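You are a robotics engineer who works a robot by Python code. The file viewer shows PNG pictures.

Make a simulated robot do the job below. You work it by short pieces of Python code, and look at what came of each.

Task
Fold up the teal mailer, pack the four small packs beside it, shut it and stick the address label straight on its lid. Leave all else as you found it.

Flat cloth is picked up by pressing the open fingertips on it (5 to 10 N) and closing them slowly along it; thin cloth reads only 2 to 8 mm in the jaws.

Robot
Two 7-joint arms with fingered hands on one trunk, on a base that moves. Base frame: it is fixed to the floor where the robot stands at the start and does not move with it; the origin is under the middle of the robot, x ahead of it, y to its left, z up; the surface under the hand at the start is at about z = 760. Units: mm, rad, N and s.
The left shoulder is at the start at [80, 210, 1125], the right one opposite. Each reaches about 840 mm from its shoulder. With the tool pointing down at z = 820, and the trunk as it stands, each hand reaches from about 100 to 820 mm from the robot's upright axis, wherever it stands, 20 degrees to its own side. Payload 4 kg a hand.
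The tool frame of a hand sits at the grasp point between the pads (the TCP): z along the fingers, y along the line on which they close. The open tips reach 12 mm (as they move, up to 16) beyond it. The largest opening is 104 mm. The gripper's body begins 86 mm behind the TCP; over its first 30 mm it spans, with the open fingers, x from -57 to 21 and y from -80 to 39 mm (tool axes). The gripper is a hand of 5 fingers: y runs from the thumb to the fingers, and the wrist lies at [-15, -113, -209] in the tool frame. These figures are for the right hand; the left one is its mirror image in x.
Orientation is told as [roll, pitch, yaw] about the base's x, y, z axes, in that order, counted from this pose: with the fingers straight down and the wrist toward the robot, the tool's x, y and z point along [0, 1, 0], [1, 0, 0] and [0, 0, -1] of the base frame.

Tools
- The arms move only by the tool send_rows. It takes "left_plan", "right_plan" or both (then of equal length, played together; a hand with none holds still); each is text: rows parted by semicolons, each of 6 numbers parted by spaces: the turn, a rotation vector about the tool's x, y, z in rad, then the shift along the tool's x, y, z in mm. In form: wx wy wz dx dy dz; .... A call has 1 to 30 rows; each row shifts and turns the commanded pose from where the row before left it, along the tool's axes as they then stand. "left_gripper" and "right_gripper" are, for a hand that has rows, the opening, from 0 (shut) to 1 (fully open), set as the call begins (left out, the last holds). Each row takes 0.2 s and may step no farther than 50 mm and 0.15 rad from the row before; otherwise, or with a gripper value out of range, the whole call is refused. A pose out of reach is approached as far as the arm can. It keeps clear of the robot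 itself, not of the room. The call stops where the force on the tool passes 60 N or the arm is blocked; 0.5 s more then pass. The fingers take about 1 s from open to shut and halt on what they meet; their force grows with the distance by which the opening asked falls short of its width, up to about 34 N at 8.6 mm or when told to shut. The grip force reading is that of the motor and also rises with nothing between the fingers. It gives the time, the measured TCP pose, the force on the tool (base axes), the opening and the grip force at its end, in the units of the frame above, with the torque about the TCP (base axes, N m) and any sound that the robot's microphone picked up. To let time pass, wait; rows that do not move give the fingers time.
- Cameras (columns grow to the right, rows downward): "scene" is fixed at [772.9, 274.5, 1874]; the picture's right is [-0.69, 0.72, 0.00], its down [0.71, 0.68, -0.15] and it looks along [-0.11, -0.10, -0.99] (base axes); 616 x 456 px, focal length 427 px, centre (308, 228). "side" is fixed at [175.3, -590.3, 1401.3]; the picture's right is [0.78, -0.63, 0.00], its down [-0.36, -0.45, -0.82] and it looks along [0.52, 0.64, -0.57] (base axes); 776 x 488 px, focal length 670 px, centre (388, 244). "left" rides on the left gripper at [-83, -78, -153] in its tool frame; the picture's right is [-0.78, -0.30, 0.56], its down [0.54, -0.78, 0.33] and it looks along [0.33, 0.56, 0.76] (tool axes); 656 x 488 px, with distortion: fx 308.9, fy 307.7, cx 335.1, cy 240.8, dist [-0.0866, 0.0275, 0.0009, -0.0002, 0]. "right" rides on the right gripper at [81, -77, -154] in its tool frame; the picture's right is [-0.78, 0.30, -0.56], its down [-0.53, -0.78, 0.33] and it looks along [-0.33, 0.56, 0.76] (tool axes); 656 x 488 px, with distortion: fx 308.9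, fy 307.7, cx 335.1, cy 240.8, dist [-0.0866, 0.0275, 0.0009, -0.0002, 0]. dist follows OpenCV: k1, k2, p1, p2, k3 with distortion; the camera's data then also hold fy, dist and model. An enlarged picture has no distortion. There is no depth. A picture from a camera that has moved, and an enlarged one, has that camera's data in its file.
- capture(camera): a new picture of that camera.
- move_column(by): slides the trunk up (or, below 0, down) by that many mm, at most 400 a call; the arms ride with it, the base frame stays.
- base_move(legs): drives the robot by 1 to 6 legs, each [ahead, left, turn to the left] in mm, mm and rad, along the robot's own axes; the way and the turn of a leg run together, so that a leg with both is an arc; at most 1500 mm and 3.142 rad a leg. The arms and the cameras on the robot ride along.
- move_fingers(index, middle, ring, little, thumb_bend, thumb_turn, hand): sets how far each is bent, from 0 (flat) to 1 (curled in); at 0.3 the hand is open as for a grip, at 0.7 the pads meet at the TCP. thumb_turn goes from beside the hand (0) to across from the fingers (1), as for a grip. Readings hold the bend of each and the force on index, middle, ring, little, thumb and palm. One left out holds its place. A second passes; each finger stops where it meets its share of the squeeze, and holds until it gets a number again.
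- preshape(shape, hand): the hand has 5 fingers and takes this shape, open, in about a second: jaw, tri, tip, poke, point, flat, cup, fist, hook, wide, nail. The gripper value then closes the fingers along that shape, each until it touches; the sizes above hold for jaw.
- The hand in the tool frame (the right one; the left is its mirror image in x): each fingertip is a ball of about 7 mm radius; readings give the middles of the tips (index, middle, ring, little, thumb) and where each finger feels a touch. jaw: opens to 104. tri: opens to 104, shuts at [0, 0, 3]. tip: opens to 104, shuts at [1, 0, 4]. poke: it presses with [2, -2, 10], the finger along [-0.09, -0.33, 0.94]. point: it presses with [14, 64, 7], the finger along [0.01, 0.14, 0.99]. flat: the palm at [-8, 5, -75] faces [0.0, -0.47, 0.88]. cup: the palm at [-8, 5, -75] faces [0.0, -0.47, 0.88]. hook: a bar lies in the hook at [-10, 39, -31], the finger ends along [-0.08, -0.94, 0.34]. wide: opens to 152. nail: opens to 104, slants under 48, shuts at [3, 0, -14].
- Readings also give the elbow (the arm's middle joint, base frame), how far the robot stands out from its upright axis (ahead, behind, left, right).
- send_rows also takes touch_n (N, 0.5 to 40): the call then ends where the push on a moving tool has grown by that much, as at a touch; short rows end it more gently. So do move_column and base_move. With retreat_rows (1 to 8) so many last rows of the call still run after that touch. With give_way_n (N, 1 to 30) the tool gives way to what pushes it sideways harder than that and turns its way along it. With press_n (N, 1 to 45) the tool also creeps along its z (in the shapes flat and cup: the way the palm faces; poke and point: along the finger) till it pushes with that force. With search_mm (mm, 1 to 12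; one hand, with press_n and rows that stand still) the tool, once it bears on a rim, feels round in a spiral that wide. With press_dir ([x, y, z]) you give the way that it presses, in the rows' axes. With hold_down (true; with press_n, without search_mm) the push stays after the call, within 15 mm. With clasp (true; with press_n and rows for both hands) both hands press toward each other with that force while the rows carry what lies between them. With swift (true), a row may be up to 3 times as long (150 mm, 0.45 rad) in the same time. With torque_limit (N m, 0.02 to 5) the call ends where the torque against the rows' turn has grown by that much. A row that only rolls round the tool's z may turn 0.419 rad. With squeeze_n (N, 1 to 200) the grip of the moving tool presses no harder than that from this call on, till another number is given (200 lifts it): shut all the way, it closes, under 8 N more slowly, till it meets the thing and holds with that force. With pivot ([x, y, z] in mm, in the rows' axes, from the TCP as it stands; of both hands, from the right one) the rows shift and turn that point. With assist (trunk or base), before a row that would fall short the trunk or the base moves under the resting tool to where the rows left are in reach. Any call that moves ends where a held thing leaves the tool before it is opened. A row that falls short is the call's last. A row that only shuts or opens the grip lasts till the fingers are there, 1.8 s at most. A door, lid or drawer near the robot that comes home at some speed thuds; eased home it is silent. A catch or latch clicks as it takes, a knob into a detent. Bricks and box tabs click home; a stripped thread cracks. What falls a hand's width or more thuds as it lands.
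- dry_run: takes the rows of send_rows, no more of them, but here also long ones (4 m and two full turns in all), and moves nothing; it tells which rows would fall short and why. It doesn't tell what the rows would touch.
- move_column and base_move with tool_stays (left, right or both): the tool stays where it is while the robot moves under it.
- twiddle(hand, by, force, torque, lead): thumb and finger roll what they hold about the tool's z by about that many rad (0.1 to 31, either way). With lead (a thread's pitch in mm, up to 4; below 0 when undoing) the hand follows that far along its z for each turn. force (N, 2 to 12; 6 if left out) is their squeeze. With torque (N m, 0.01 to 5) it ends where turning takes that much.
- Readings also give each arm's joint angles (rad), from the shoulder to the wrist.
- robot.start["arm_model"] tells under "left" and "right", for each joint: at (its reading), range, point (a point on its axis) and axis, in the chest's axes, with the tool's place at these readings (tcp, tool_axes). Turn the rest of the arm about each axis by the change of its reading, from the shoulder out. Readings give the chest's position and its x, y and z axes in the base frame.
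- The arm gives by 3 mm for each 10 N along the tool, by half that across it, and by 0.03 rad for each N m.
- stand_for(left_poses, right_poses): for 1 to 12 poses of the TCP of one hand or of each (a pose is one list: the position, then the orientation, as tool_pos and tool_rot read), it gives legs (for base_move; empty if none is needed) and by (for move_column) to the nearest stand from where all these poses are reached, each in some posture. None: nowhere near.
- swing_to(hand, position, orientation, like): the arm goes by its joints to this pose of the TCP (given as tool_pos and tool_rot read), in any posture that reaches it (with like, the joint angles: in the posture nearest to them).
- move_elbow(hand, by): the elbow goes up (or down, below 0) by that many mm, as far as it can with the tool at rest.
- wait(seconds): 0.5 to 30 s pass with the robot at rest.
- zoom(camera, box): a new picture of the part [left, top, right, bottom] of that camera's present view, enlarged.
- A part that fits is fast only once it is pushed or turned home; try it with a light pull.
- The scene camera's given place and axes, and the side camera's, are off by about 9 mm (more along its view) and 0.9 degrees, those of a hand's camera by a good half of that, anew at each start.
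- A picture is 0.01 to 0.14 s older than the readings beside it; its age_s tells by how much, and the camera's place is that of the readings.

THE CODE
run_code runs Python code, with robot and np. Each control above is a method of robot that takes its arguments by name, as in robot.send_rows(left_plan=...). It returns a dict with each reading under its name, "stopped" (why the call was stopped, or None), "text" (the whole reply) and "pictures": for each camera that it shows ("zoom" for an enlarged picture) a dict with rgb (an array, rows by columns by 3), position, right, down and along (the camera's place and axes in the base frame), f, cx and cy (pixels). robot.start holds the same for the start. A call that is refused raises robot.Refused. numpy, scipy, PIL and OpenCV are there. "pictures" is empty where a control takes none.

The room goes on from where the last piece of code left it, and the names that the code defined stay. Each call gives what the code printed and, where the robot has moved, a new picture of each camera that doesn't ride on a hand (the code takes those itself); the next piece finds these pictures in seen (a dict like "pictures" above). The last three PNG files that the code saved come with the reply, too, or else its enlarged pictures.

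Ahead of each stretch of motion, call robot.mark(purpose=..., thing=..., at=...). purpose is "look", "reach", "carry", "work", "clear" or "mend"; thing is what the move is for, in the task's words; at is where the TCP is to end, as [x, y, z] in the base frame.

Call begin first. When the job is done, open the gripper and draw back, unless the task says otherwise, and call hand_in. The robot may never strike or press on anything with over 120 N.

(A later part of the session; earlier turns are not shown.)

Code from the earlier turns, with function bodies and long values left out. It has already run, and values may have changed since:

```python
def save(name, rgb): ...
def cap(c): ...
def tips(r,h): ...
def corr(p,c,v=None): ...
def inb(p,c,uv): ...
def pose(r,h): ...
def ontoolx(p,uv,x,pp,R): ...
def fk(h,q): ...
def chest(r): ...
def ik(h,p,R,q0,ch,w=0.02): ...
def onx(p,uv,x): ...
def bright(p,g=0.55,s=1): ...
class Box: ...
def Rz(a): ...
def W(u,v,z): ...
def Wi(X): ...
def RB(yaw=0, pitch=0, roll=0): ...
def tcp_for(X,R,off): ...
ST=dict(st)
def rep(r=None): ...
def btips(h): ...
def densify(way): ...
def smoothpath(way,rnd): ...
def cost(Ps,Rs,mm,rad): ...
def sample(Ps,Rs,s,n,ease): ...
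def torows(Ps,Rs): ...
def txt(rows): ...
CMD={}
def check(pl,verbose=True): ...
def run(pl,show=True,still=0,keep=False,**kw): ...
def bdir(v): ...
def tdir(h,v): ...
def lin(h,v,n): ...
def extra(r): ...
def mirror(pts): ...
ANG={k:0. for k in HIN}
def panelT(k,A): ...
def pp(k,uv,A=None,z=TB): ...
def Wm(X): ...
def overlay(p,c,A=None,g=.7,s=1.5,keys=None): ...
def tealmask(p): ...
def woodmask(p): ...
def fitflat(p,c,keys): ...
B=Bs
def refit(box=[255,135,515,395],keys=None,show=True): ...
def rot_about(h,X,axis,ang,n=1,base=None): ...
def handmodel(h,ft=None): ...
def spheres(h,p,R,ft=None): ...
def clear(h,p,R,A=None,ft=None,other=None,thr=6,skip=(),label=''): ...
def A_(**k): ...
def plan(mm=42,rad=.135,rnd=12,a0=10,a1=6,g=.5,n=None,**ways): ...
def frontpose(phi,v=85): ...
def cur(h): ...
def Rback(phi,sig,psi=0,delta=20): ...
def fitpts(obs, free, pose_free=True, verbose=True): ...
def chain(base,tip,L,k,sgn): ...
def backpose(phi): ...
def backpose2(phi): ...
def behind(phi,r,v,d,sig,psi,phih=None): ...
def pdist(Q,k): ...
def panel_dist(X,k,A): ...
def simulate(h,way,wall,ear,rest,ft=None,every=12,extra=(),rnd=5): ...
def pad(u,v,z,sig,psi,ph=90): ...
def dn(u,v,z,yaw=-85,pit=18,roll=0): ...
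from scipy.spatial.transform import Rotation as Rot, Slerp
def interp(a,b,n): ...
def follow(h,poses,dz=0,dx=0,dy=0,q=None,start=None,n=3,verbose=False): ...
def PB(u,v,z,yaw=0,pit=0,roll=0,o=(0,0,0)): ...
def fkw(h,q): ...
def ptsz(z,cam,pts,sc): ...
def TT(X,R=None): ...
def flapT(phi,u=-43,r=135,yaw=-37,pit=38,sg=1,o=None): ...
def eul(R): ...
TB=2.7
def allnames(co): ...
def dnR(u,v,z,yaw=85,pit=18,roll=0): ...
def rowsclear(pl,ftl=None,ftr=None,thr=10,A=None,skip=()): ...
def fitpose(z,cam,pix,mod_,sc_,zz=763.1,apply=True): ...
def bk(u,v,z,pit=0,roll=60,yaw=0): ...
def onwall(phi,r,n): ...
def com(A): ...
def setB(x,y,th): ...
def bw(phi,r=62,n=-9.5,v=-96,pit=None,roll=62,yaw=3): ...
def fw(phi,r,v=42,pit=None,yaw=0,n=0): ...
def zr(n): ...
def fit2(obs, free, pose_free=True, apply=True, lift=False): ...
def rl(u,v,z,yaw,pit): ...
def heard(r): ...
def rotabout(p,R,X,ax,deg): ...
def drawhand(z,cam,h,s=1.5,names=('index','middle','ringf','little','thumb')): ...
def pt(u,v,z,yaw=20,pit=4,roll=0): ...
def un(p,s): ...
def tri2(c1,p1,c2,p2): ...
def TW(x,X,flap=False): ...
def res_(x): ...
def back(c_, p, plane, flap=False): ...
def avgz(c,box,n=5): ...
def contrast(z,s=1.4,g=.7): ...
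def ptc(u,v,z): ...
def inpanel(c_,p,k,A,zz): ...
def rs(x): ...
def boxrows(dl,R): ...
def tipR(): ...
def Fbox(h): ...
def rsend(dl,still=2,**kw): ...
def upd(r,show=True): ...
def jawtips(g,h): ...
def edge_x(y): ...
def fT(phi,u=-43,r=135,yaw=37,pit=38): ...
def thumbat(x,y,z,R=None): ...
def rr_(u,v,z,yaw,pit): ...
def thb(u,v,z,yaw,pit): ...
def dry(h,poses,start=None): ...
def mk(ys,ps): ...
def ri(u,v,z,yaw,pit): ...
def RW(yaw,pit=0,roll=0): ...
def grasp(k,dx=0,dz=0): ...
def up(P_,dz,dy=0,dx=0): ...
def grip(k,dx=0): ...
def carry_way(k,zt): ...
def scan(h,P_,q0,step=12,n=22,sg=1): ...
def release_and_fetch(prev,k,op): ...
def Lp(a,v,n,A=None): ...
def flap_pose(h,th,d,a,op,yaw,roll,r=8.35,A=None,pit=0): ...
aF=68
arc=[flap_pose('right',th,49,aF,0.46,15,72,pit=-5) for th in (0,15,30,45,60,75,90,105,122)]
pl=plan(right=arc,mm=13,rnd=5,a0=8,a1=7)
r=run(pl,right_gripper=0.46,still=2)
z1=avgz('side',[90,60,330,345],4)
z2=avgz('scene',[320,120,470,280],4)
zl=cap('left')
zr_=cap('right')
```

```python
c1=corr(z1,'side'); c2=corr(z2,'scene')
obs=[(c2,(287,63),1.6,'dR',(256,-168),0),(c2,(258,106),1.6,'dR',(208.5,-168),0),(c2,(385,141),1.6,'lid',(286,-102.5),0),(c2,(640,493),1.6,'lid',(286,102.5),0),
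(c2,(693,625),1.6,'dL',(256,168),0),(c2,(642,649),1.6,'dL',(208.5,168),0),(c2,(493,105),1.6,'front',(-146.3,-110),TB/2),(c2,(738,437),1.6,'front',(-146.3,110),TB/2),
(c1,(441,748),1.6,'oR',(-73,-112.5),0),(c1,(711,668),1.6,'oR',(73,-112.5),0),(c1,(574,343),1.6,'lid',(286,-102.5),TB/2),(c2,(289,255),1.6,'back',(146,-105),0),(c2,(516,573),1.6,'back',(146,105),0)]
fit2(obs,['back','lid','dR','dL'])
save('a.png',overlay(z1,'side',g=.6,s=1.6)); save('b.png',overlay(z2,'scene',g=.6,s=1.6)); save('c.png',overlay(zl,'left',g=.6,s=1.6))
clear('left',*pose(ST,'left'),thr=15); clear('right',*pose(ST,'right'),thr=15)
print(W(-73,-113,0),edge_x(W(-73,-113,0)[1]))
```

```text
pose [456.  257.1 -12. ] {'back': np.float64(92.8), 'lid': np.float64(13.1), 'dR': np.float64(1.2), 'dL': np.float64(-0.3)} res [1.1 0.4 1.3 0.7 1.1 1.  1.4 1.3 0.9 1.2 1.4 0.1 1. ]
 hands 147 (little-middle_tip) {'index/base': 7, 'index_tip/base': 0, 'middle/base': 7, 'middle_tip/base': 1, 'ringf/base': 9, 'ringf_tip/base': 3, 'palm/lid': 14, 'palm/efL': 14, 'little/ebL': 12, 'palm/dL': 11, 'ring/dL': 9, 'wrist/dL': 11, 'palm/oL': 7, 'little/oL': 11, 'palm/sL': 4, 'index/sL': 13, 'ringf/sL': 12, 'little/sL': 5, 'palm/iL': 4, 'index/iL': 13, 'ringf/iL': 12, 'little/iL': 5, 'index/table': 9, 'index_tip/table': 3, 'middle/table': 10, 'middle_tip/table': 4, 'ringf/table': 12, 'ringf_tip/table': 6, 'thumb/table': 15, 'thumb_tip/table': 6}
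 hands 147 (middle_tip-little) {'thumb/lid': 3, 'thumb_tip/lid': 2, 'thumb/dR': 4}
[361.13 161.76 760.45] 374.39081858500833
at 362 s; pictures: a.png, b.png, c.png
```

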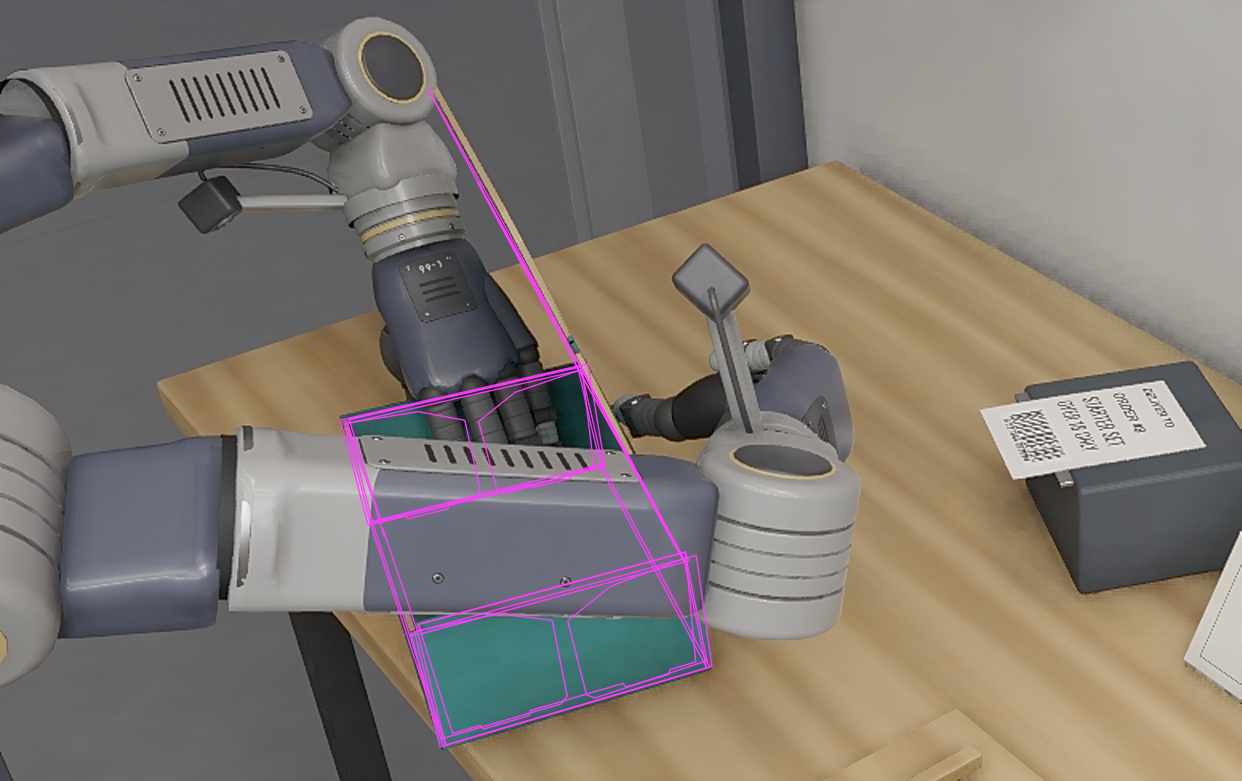

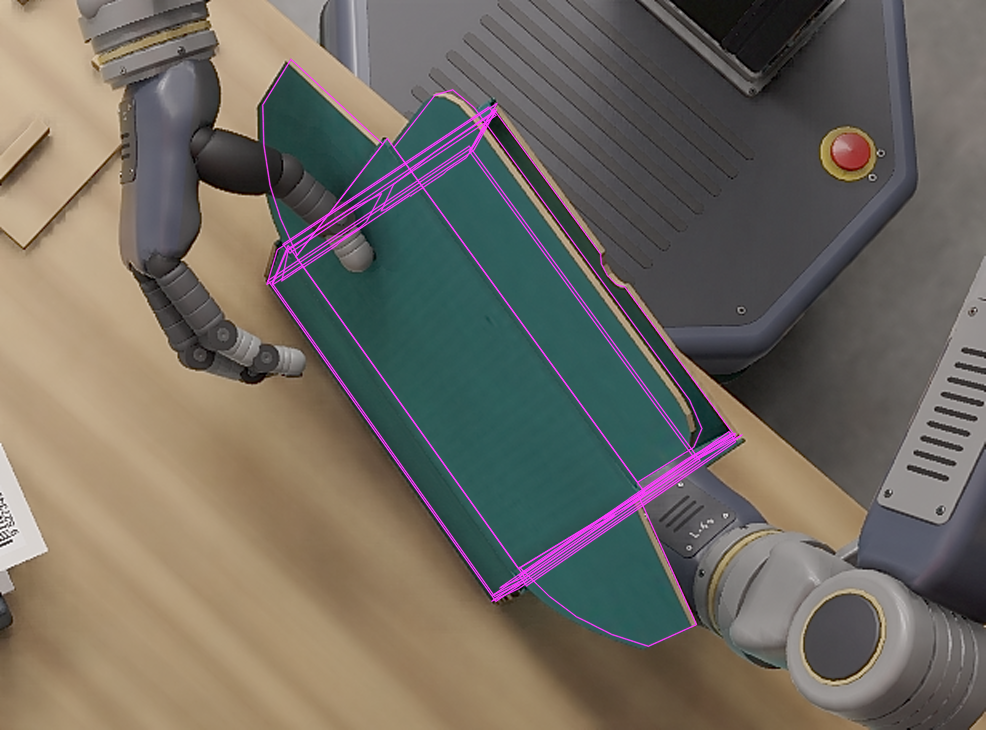

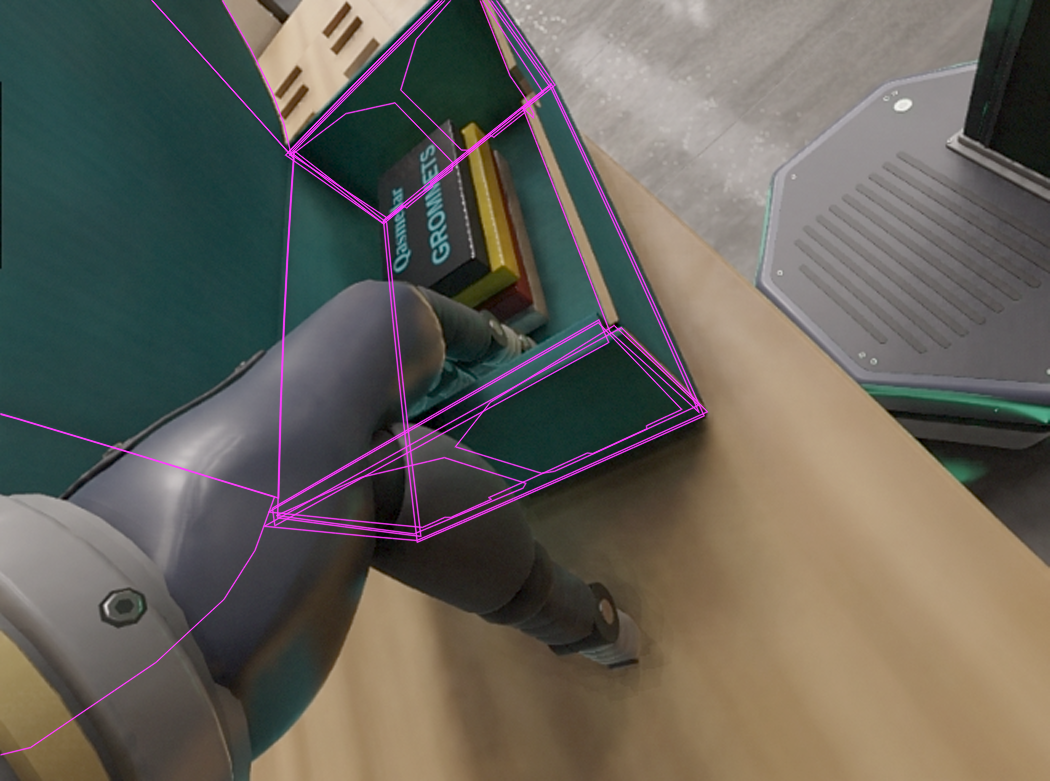

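```python
Ar=dict(ANG,back=88,lid=4)
pre=flap_pose('right',0,49,60,0.46,2,72,r=20,pit=-3,A=Ar)
p,R=pose(ST,'right')
mid=(0.5*(p+pre[0])+Rz(B.th)@np.array([16,6,0]),Rot.from_matrix([R,pre[1]]).mean().as_matrix())
print(Wi(p).round(),Wi(mid[0]).round(),Wi(pre[0]).round())
CMD.clear()
pl=plan(right=[mid,pre],rnd=20); rowsclear(pl,A=Ar,thr=10)
t_=robot.dry_run(right_plan=txt(torows(*pl['right'])))['text']; print(t_[:60])
if t_.startswith('every row'):
    robot.mark(purpose='mend',thing='right dust flap of the mailer',at=[float(x) for x in pre[0]])
    r=run(pl); heard(r)
    z1=avgz('side',[90,60,330,345],3); z2=avgz('scene',[310,120,470,280],4); zr_=cap('right')
    save('a.png',overlay(z1,'side',Ar,g=.6,s=1.6)); save('b.png',overlay(z2,'scene',Ar,g=.6,s=1.6)); save('c.png',overlay(zr_,'right',Ar,g=.6,s=1.6))
```

```text
[ 90. -63. 147.] [ 123. -100.  141.] [ 125. -150.  135.]
0 r [ 89. -62. 147.] hands 147 (middle_tip-little) {'thumb/lid': -4, 'thumb_tip/lid': 3, 'thenar/dR': -6, 'ring/dR': -1, 'thumb/dR': -15}
1 r [ 98. -72. 145.] hands 160 (middle_tip-little) {'thumb/lid': -7, 'thumb_tip/lid': -5, 'thenar/dR': -1, 'ring/dR': 9, 'thumb/dR': -11}
2 r [114. -93. 142.] hands 178 (thumb_tip-ringf) {'thumb/lid': 2, 'thumb_tip/lid': 1, 'thenar/dR': 9, 'thumb/dR': -3, 'thumb_tip/dR': 2}
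3 r [ 123. -117.  139.] hands 197 (thumb_tip-ringf) {'thumb/dR': 3, 'thumb_tip/dR': 10}
4 r [ 124. -133.  137.] hands 209 (thumb_tip-ringf) {'thumb/dR': 4}
5 r [ 125. -144.  136.] hands 217 (thumb_tip-ringf) {'thumb/dR': 3}
6 r [ 125. -150.  135.] hands 222 (thumb_tip-ringf) {'thumb/dR': 3}
every row is in reach
right fingertips at the last pose, as 
t 364.1 stopped: None
  * left_still pressing with 11
  * left_touch [None, [9.8, 62.1, 11.2], None, None, None]
  * right joints allow a turn about the tool's z of [2.618, -1.222]
  left tcp [469.1 373.7 776.2] box [-11.4 116.7  15.7] rpy [  0.1   1.8 -94.9] F(box) [-1.5 -2.5 10.6] w 103.4 ff [0.0, 10.2, 0.1, 0.1, 0.0, 0.1] 
      q [ 0.01  0.41  0.4   0.98  0.39 -1.64 -2.04] elbow [211.1, 375.3, 1029.6]
  right tcp [545.8  85.7 894.9] box [ 123.4 -149.   134.4] rpy [72.   3.3 -9.7] F(box) [ 0.6 -0.2 -0.2] w 47.5 ff [0.0, 0.0, 0.0, 0.0, 0.0, 0.0] 
      q [-0.92  0.28  1.47  1.22  1.1  -1.14 -0.36] elbow [142.8, 37.1, 1024.4]
at 364 s; pictures: scene, side, a.png, b.png, c.png
```

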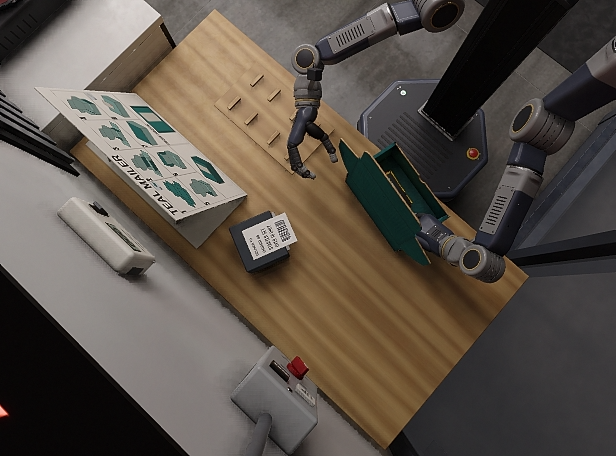

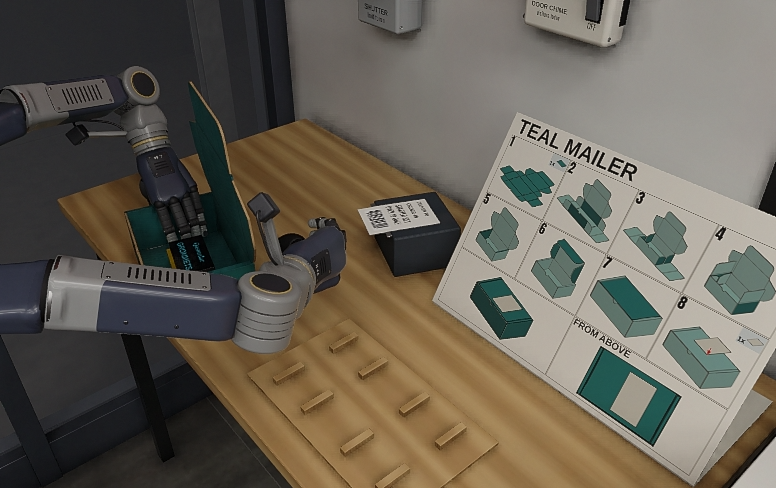

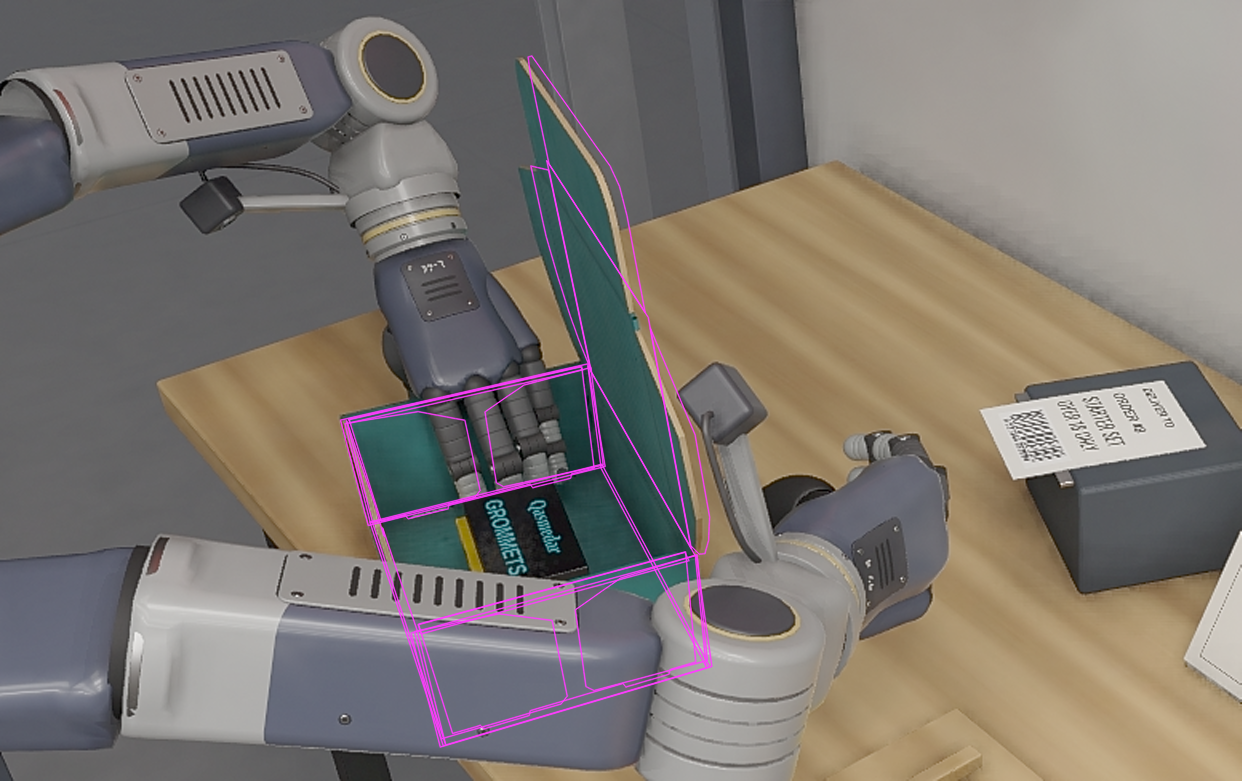

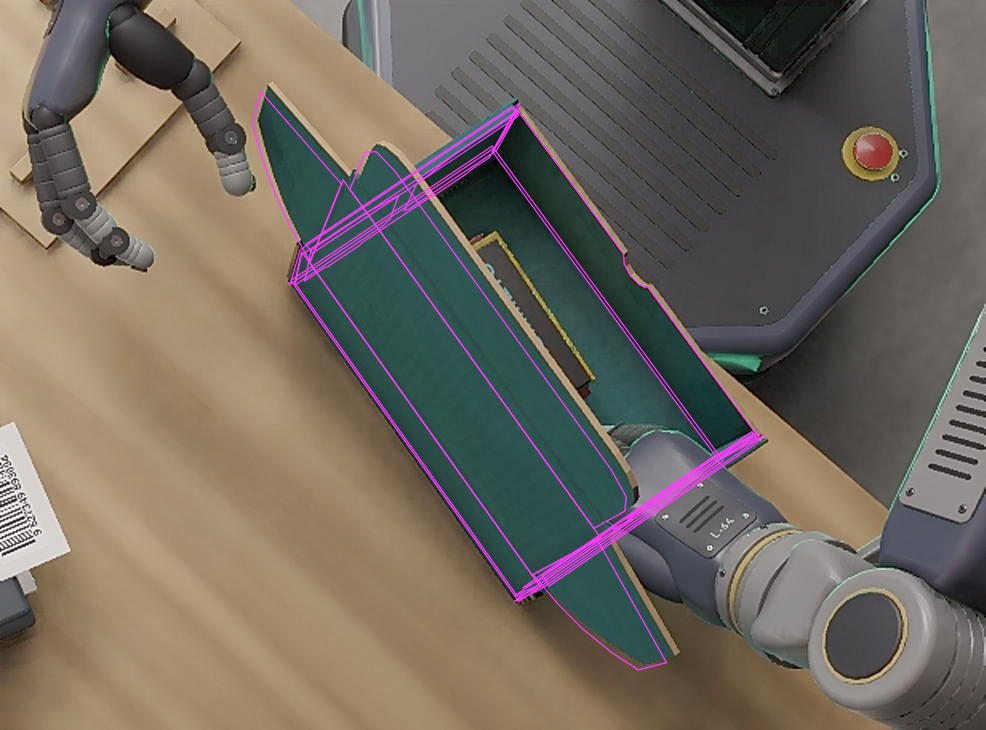

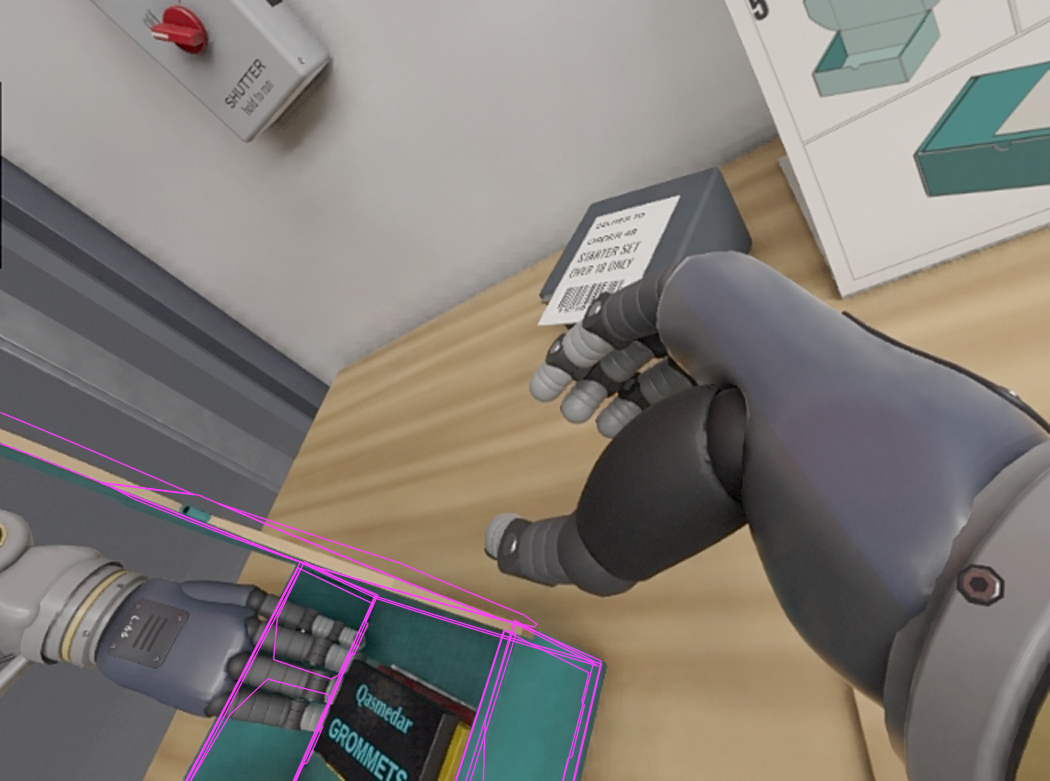

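```python
c1=corr(z1,'side'); c2=corr(z2,'scene')
obs=[(c2,(270,84),1.6,'dR',(256,-168),TB/2),(c2,(353,174),1.6,'lid',(286,-102.5),0),(c2,(676,655),1.6,'dL',(256,168),TB/2),(c2,(516,104),1.6,'front',(-146.3,-110),TB/2),(c2,(761,437),1.6,'front',(-146.3,110),TB/2),
(c1,(441,748),1.6,'oR',(-73,-112.5),0),(c1,(711,668),1.6,'oR',(73,-112.5),0),(c1,(635,322),1.6,'lid',(286,-102.5),TB/2),(c1,(520,168),1.6,'dL',(256,168),TB),(c2,(310,255),1.6,'back',(146,-105),0),(c2,(539,573),1.6,'back',(146,105),0)]
fit2(obs,['back','lid'])
robot.mark(purpose='work',thing='mailer (hold its floor down)',at=[float(x) for x in ST['left_tool_pos']])
r=robot.send_rows(left_plan=zr(5),press_n=24,hold_down=True); CMD.clear(); upd(r,False); heard(r)
print(r['stopped'],btips('left')[1],Fbox('left').round(1),ST['left_finger forces'],ST['left_ft_force'])
Al=dict(ANG,back=92.5,lid=7)
arc=[flap_pose('right',th,d,60,0.46,y,72,pit=-1,A=Al,r=rr) for th,d,y,rr in ((0,50,2,14),(15,51,2,10),(30,52,4,8.35),(45,52,7,8.35),(58,51,10,8.35))]
pl=plan(right=arc,mm=12,rnd=5,a0=8,a1=7); print(len(pl['right'][0]))
robot.mark(purpose='work',thing='right dust flap of the mailer',at=[float(x) for x in arc[-1][0]])
r=run(pl,still=2); heard(r); print(Fbox('right').round(2),btips('right')[4])
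z2=avgz('scene',[310,120,470,280],3)
save('c.png',overlay(cap('right'),'right',A=dict(Al,dR=58),g=.6,s=1.4)); save('b.png',overlay(z2,'scene',A=dict(Al,dR=58),g=.6,s=1.6))
```

```text
pose [456.  257.  -12.1] {'back': np.float64(92.5), 'lid': np.float64(0.3)} res [0.2 0.9 0.3 1.8 1.4 1.  1.2 1.  0.8 0.7 1.1]
None [ 6.7 59.  10.1] [-1.6 -1.4 20. ] [0.0, 23.0, 0.0, 0.0, 0.1, 0.1] [-1.5, -0.1, 23.5]
9
t 367.8 stopped: None
  * left_mean force [-2.88, 0.11, 23.61]
  * left_still pressing with 24
  * left_touch [None, [9.8, 62.1, 11.7], None, None, None]
  * right_mean force [1.23, -1.83, 0.56]
  * right_touch [None, None, None, None, [4.3, -38.8, 11.6]]
  * right joints allow a turn about the tool's z of [3.142, -0.175]
  left tcp [468.6 372.8 774. ] box [-11.9 115.9  13.5] rpy [  0.5   0.3 -95. ] F(box) [-2.8 -1.2 23.3] w 102.7 ff [0.0, 22.5, 0.0, 0.0, 0.0, 0.0] 
      q [ 0.03  0.42  0.4   0.95  0.41 -1.64 -2.07] elbow [215.6, 378.2, 1030.6]
  right tcp [480.8 119.1 888.6] box [  53.1 -129.7  128.1] rpy [71.6  0.8 -2.1] F(box) [ 0.4 -0.9  0. ] w 50.2 ff [0.1, 0.0, 0.0, 0.1, 1.8, 0.0] 
      q [-1.53  0.21  1.98  1.32  1.2  -1.19 -0.45] elbow [92.8, 34.1, 1020.2]
[ 1.59 -1.53  0.56] [  19.  -133.4  128.2]
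at 368 s; pictures: scene, side, c.png, b.png
```

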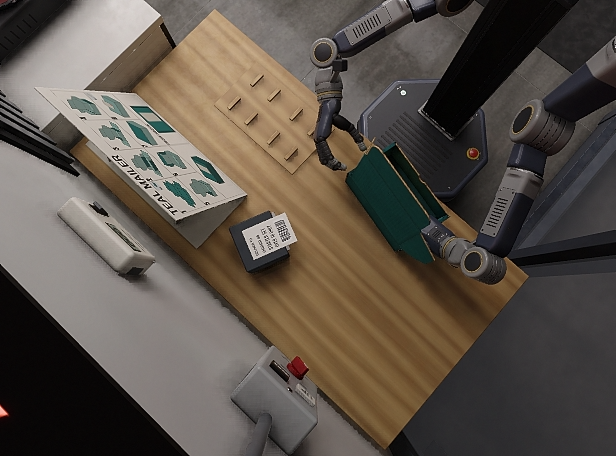

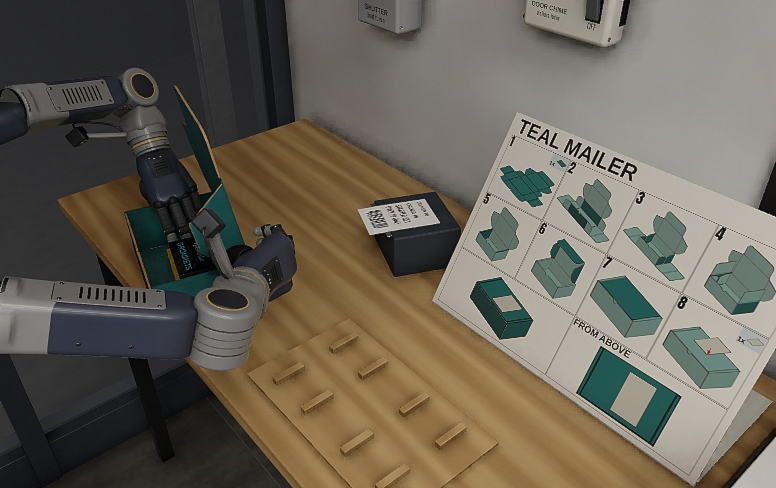

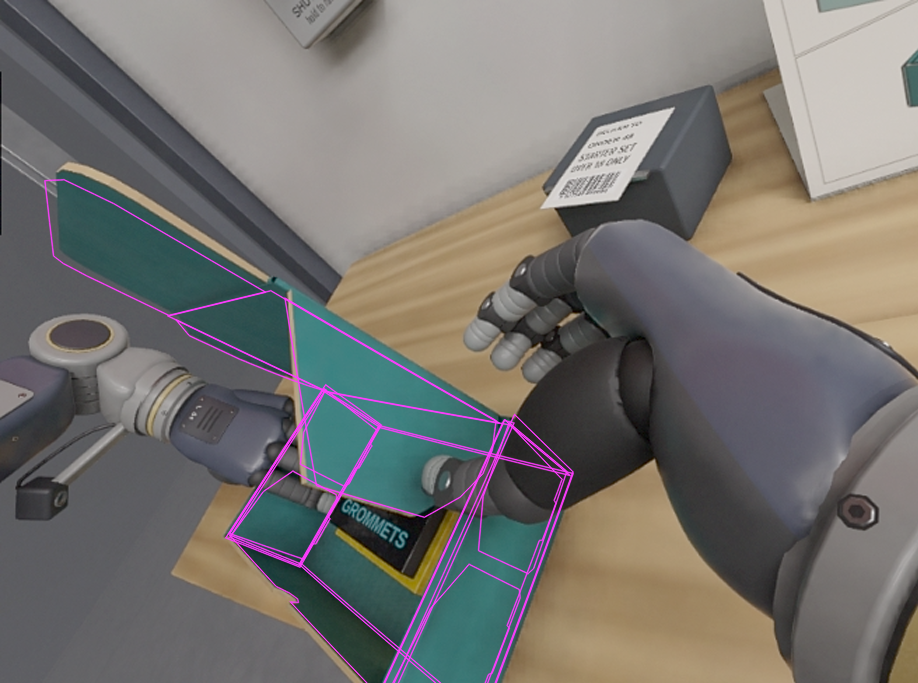

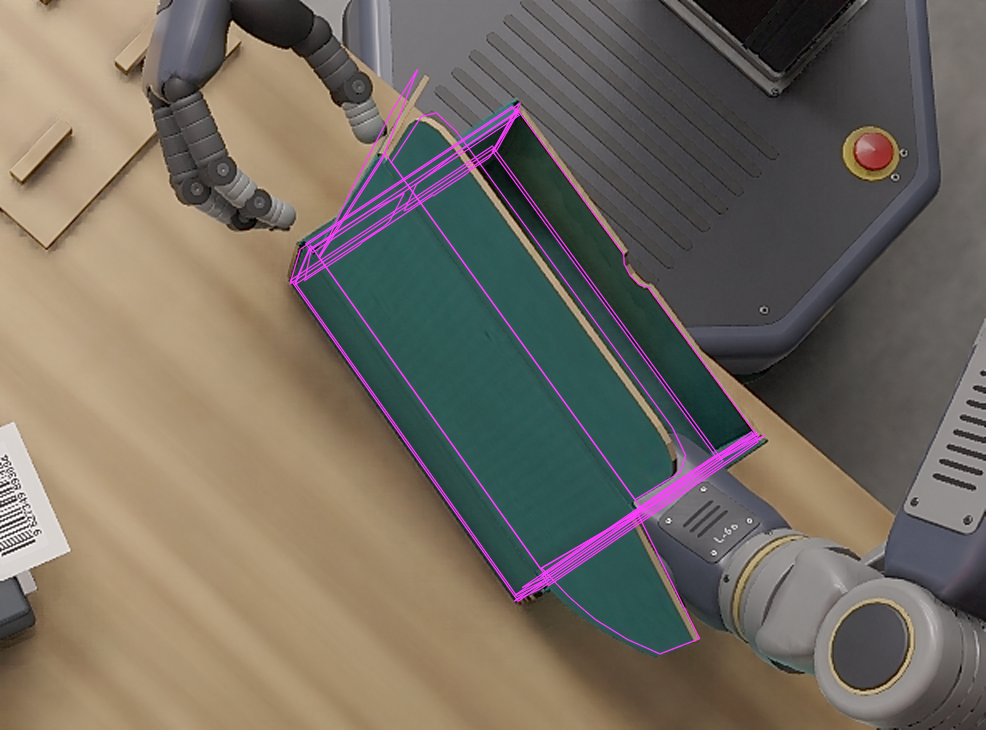

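```python
A2=dict(ANG,back=92.5,lid=2)
arc=[flap_pose('right',th,d,a,0.46,y,72,pit=0,A=dict(ANG,back=92.5,lid=l)) for th,d,a,y,l in ((74,49,65,13,4),(90,47,69,15,2),(106,47,72,15,1),(124,47,73,15,0))]
pl=plan(right=arc,mm=13,rnd=5,a0=8,a1=7); print(len(pl['right'][0])); rowsclear(pl,A=dict(A2,dR=100),thr=8,skip=('dR',))
t_=robot.dry_run(right_plan=txt(torows(*pl['right'])))['text']; print(t_[:200])
if t_.startswith('every row'):
    robot.mark(purpose='work',thing='right dust flap of the mailer',at=[float(x) for x in arc[-1][0]])
    r=run(pl,still=2); heard(r); print(Fbox('right').round(2),btips('right'))
    z2=avgz('scene',[310,120,470,280],3)
    save('c.png',overlay(cap('right'),'right',A=dict(A2,lid=0,dR=124),g=.6,s=1.4)); save('b.png',overlay(z2,'scene',A=dict(A2,lid=0,dR=124),g=.6,s=1.6))
```

```text
7
0 r [  53. -130.  128.] hands 190 (thumb_tip-middle) {}
1 r [  50. -122.  132.] hands 183 (middle_tip-ringf) {}
2 r [  48. -112.  137.] hands 175 (middle_tip-ringf) {'index_tip/lid': 6, 'middle_tip/lid': 6}
3 r [  48. -102.  141.] hands 167 (middle_tip-ringf) {'index_tip/lid': 5, 'middle_tip/lid': 5, 'ringf_tip/lid': 7}
4 r [ 48. -92. 144.] hands 160 (middle_tip-ringf) {'index_tip/lid': 6, 'middle_tip/lid': 6, 'ringf_tip/lid': 7}
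5 r [ 51. -82. 146.] hands 153 (middle_tip-ringf) {}
6 r [ 53. -75. 147.] hands 149 (middle_tip-ringf) {}
every row is in reach
right fingertips at the last pose, as now bent (base frame): [[524.0, 179.0, 911.0], [524.0, 174.0, 895.0], [525.0, 165.0, 881.0], [528.0, 150.0, 870.0], [459.0, 173.0, 906.0]]
t 369.9 stopped: None
  * left_mean force [-3.06, 0.37, 24.02]
  * left_still pressing with 24
  * left_touch [None, [7.6, 62.1, 10.9], None, None, None]
  * right_mean force [-0.39, -1.62, -0.51]
  * right_touch [None, None, None, None, [2.0, -28.1, 8.1]]
  * right joints allow a turn about the tool's z of [2.967, -1.396]
  left tcp [468.5 373.1 774.3] box [-12.1 116.1  13.8] rpy [  0.5   0.3 -95. ] F(box) [-2.7 -0.5 23.2] w 103.1 ff [0.0, 23.3, 0.0, 0.0, 0.1, 0.1] 
      q [ 0.03  0.42  0.4   0.95  0.41 -1.64 -2.07] elbow [215.6, 378.9, 1031.9]
  right tcp [490.8 173.  906.6] box [ 51.6 -74.9 146.1] rpy [72.2  0.1  3.1] F(box) [-0.8 -1.1 -0.1] w 47.2 ff [0.0, 0.0, 0.0, 0.0, 1.5, 0.1] 
      q [-1.36  0.19  1.6   1.3   1.23 -1.1  -0.38] elbow [103.2, 24.1, 1019.8]
[-0.04 -1.67 -0.51] [[ 80.2 -61.4 150.8]
 [ 81.8 -66.  134.4]
 [ 84.1 -74.9 120.4]
 [ 91.7 -88.9 110.5]
 [ 19.6 -80.  145.1]]
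at 370 s; pictures: scene, side, c.png, b.png
```

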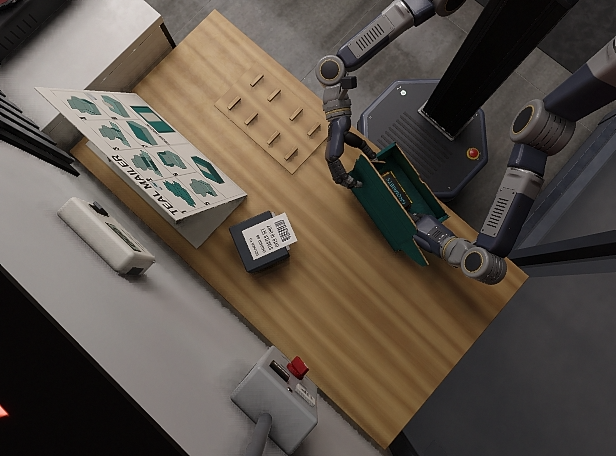

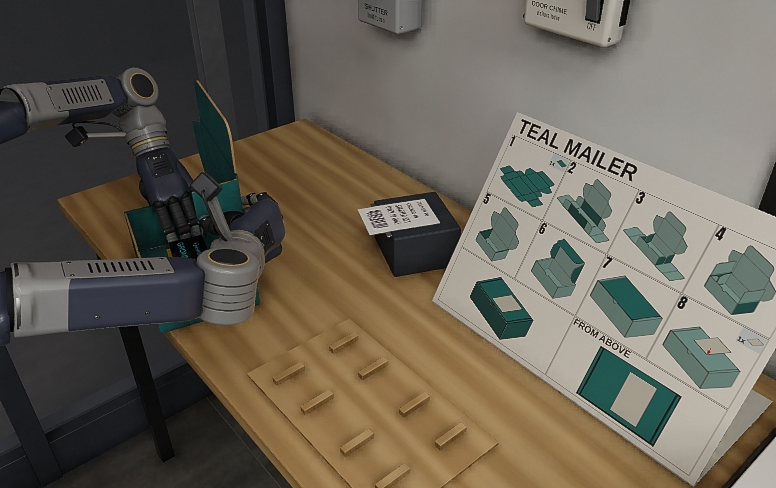

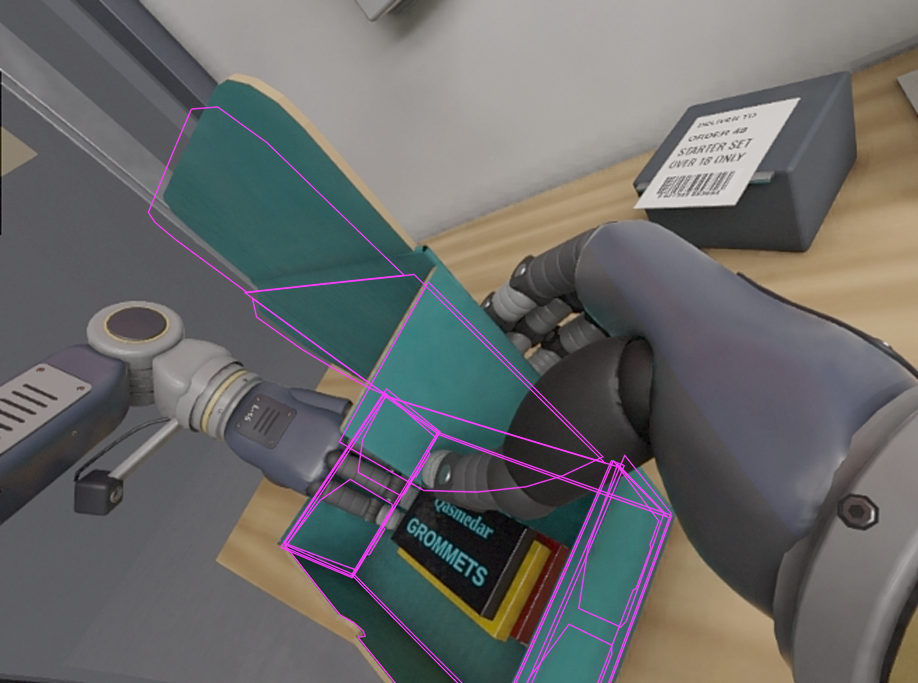

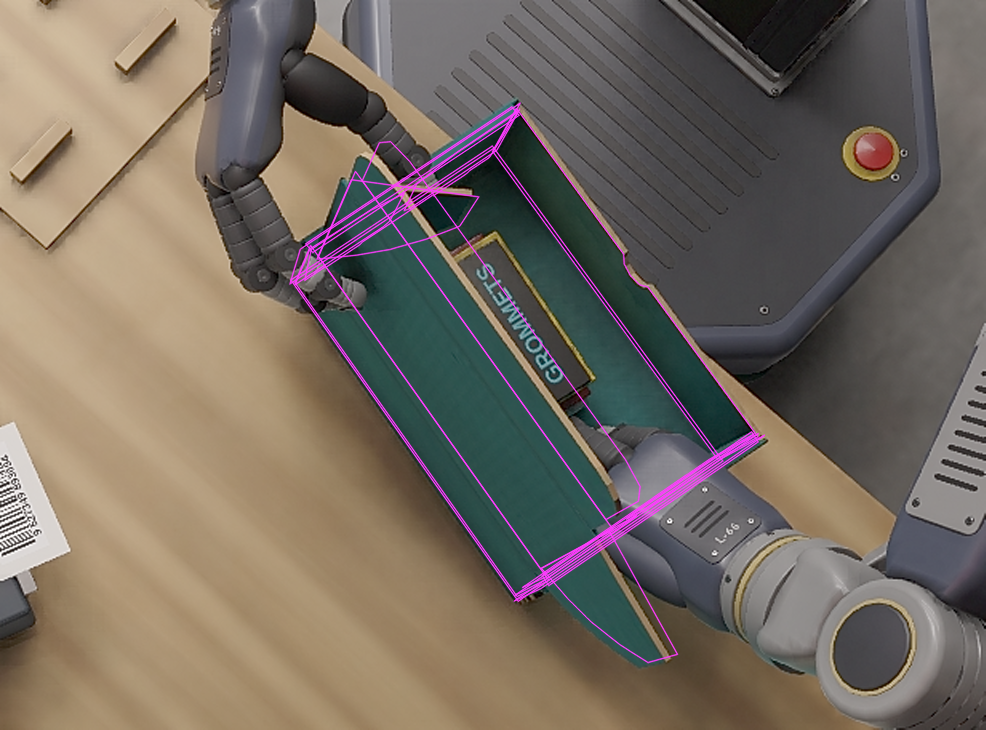

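```python
fin=PB(65,-61,146,9,0,72)
pl=plan(right=[fin],n=4)
robot.mark(purpose='work',thing='right dust flap of the mailer',at=[float(x) for x in fin[0]])
r=run(pl,still=2,right_gripper=0.0,squeeze_n=9); heard(r); print(Fbox('right').round(2),btips('right'))
z2=avgz('scene',[310,120,470,280],3)
save('c.png',overlay(cap('right'),'right',A=dict(A2,lid=-1,dR=172),g=.6,s=1.4)); save('b.png',overlay(z2,'scene',A=dict(A2,lid=-1,dR=172),g=.6,s=1.6)); save('d.png',bright(cap('left'),.6,1.4))
```

```text
t 372.3 stopped: None
  * left_mean force [-3.23, -0.12, 23.45]
  * left_still pressing with 24
  * left_touch [None, [9.7, 61.5, 10.8], None, None, None]
  * right_mean force [0.71, -0.16, 0.17]
  * right_touch [[6.9, -3.0, 4.3], [-11.0, -1.9, 4.3], [-27.1, -2.4, 0.2], None, [0.6, -11.4, 2.1]]
  * right joints allow a turn about the tool's z of [3.142, -1.396]
  left tcp [468.5 373.3 774.1] box [-12.1 116.3  13.6] rpy [  0.5   0.2 -95.2] F(box) [-3.2 -0.9 23.4] w 103.0 ff [0.0, 23.3, 0.1, 0.0, 0.0, 0.0] 
      q [ 0.03  0.42  0.4   0.95  0.41 -1.64 -2.07] elbow [215.6, 378.9, 1031.9]
  right tcp [508.8 182.9 907. ] box [ 67.2 -61.4 146.5] rpy [71.9 -0.2 -3.4] F(box) [1.9 0.9 0.8] w 6.9 ff [3.7, 1.1, 0.7, 0.1, 3.7, 0.1] 
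      q [-1.51  0.23  1.72  1.31  1.23 -0.95 -0.38] elbow [95.6, 34.8, 1023.0]
[ 0.73 -0.01  0.17] [[ 68.5 -56.  151.1]
 [ 71.  -61.  135.7]
 [ 72.3 -69.9 121. ]
 [ 74.3 -84.5 110.2]
 [ 48.9 -62.5 145.9]]
at 372 s; pictures: scene, side, c.png, b.png, d.png
```

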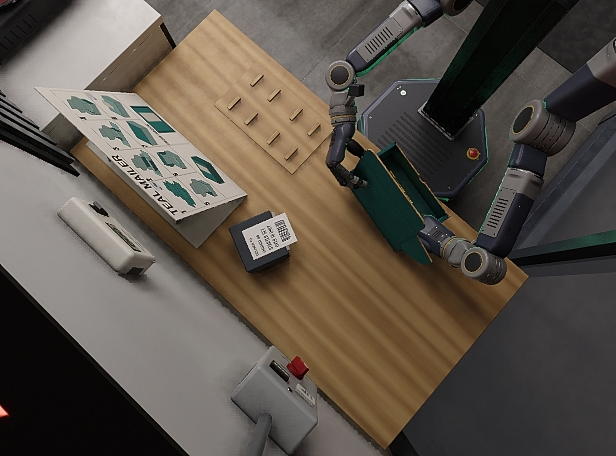

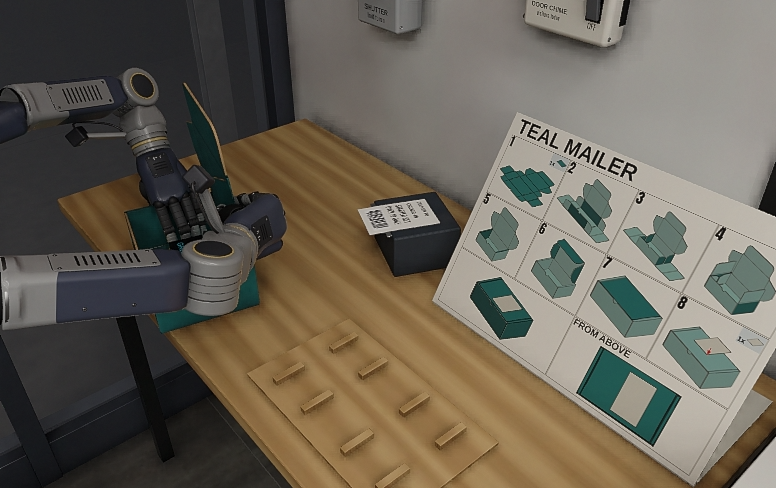

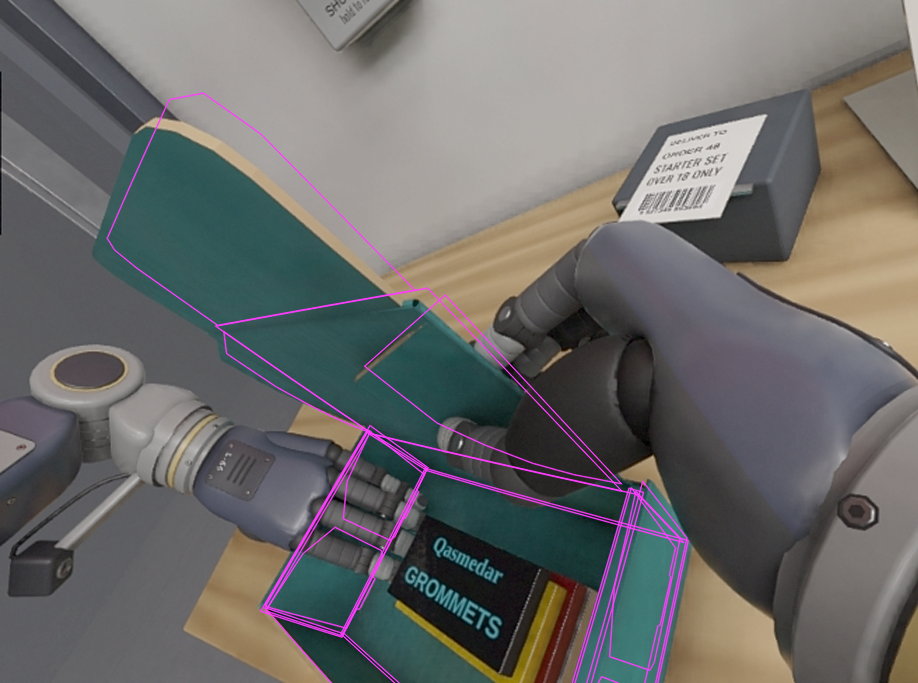

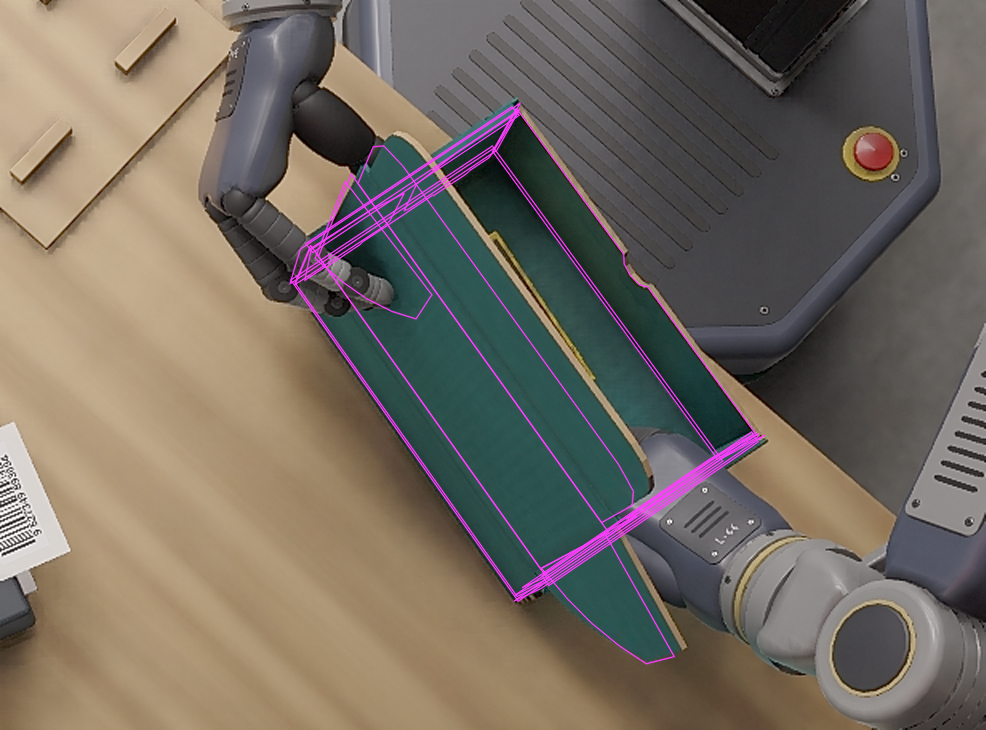

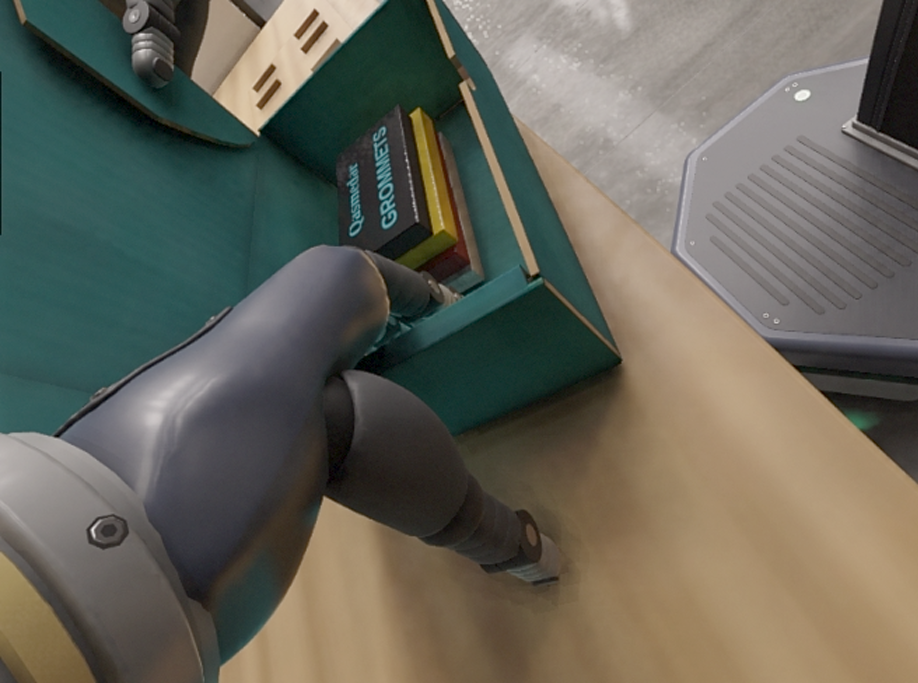

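```python
way=[PB(60,-68,146,10,0,72),PB(54,-86,146,11,0,71),PB(50,-112,146,10,0,68),PB(42,-145,144,8,0,62)]
pl=plan(right=way,mm=20,rnd=10,a0=5,a1=10,g=.4); print(len(pl['right'][0]))
rowsclear(pl,ftr=jawtips(.46,'right'),A=dict(A2,dR=95),thr=6)
t_=robot.dry_run(right_plan=txt(torows(*pl['right'])))['text']; print(t_[:200])
if t_.startswith('every row'):
    robot.mark(purpose='clear',thing='right dust flap of the mailer',at=[float(x) for x in way[-1][0]])
    r=run(pl,right_gripper=0.48); heard(r)
    z2=avgz('scene',[310,120,470,280],3); zr_=cap('right'); zl=cap('left')
    Aq=dict(A2,lid=0,dR=95)
    save('c.png',overlay(zr_,'right',A=Aq,g=.6,s=1.4)); save('b.png',overlay(z2,'scene',A=Aq,g=.6,s=1.6)); save('d.png',overlay(zl,'left',A=Aq,g=.6,s=1.4))
```

```text
7
0 r [ 67. -61. 147.] hands 142 (thumb_tip-middle) {'thumb/dR': -9}
1 r [ 63. -67. 146.] hands 146 (thumb_tip-middle) {'thumb/dR': -8}
2 r [ 57. -78. 146.] hands 154 (thumb_tip-middle) {'thumb/dR': -8}
3 r [ 52. -97. 146.] hands 169 (thumb_tip-middle) {'thumb/dR': 0, 'thumb_tip/dR': -8}
4 r [  49. -116.  146.] hands 185 (thumb_tip-middle) {}
5 r [  45. -133.  145.] hands 199 (thumb_tip-middle) {}
6 r [  42. -145.  144.] hands 209 (thumb_tip-middle) {}
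every row is in reach
right fingertips at the last pose, as now bent (base frame): [[469.0, 113.0, 907.0], [471.0, 104.0, 893.0], [470.0, 93.0, 880.0], [468.0, 76.0, 872.0], [449.0, 109.0, 903.0]]
t 374.0 stopped: None
  * left_still pressing with 24
  * left_touch [None, [8.9, 61.3, 11.5], None, None, None]
  * right joints allow a turn about the tool's z of [3.665, -0.524]
  left tcp [468.4 373.2 774.2] box [-12.2 116.2  13.8] rpy [  0.5   0.4 -95. ] F(box) [-2.6 -1.  22.9] w 103.0 ff [0.1, 23.1, 0.0, 0.0, 0.0, 0.0] 
      q [ 0.03  0.42  0.4   0.95  0.41 -1.64 -2.07] elbow [213.8, 378.0, 1033.8]
  right tcp [466.5 105.6 904.7] box [  42.  -145.9  144.2] rpy [61.9  0.1 -4.2] F(box) [-0.5 -0.1  0.9] w 51.5 ff [0.0, 0.1, 0.1, 0.0, 0.0, 0.0] 
      q [-1.58  0.39  2.18  1.56  0.91 -1.28 -0.45] elbow [92.0, 82.9, 1040.0]
at 374 s; pictures: scene, side, c.png, b.png, d.png
```

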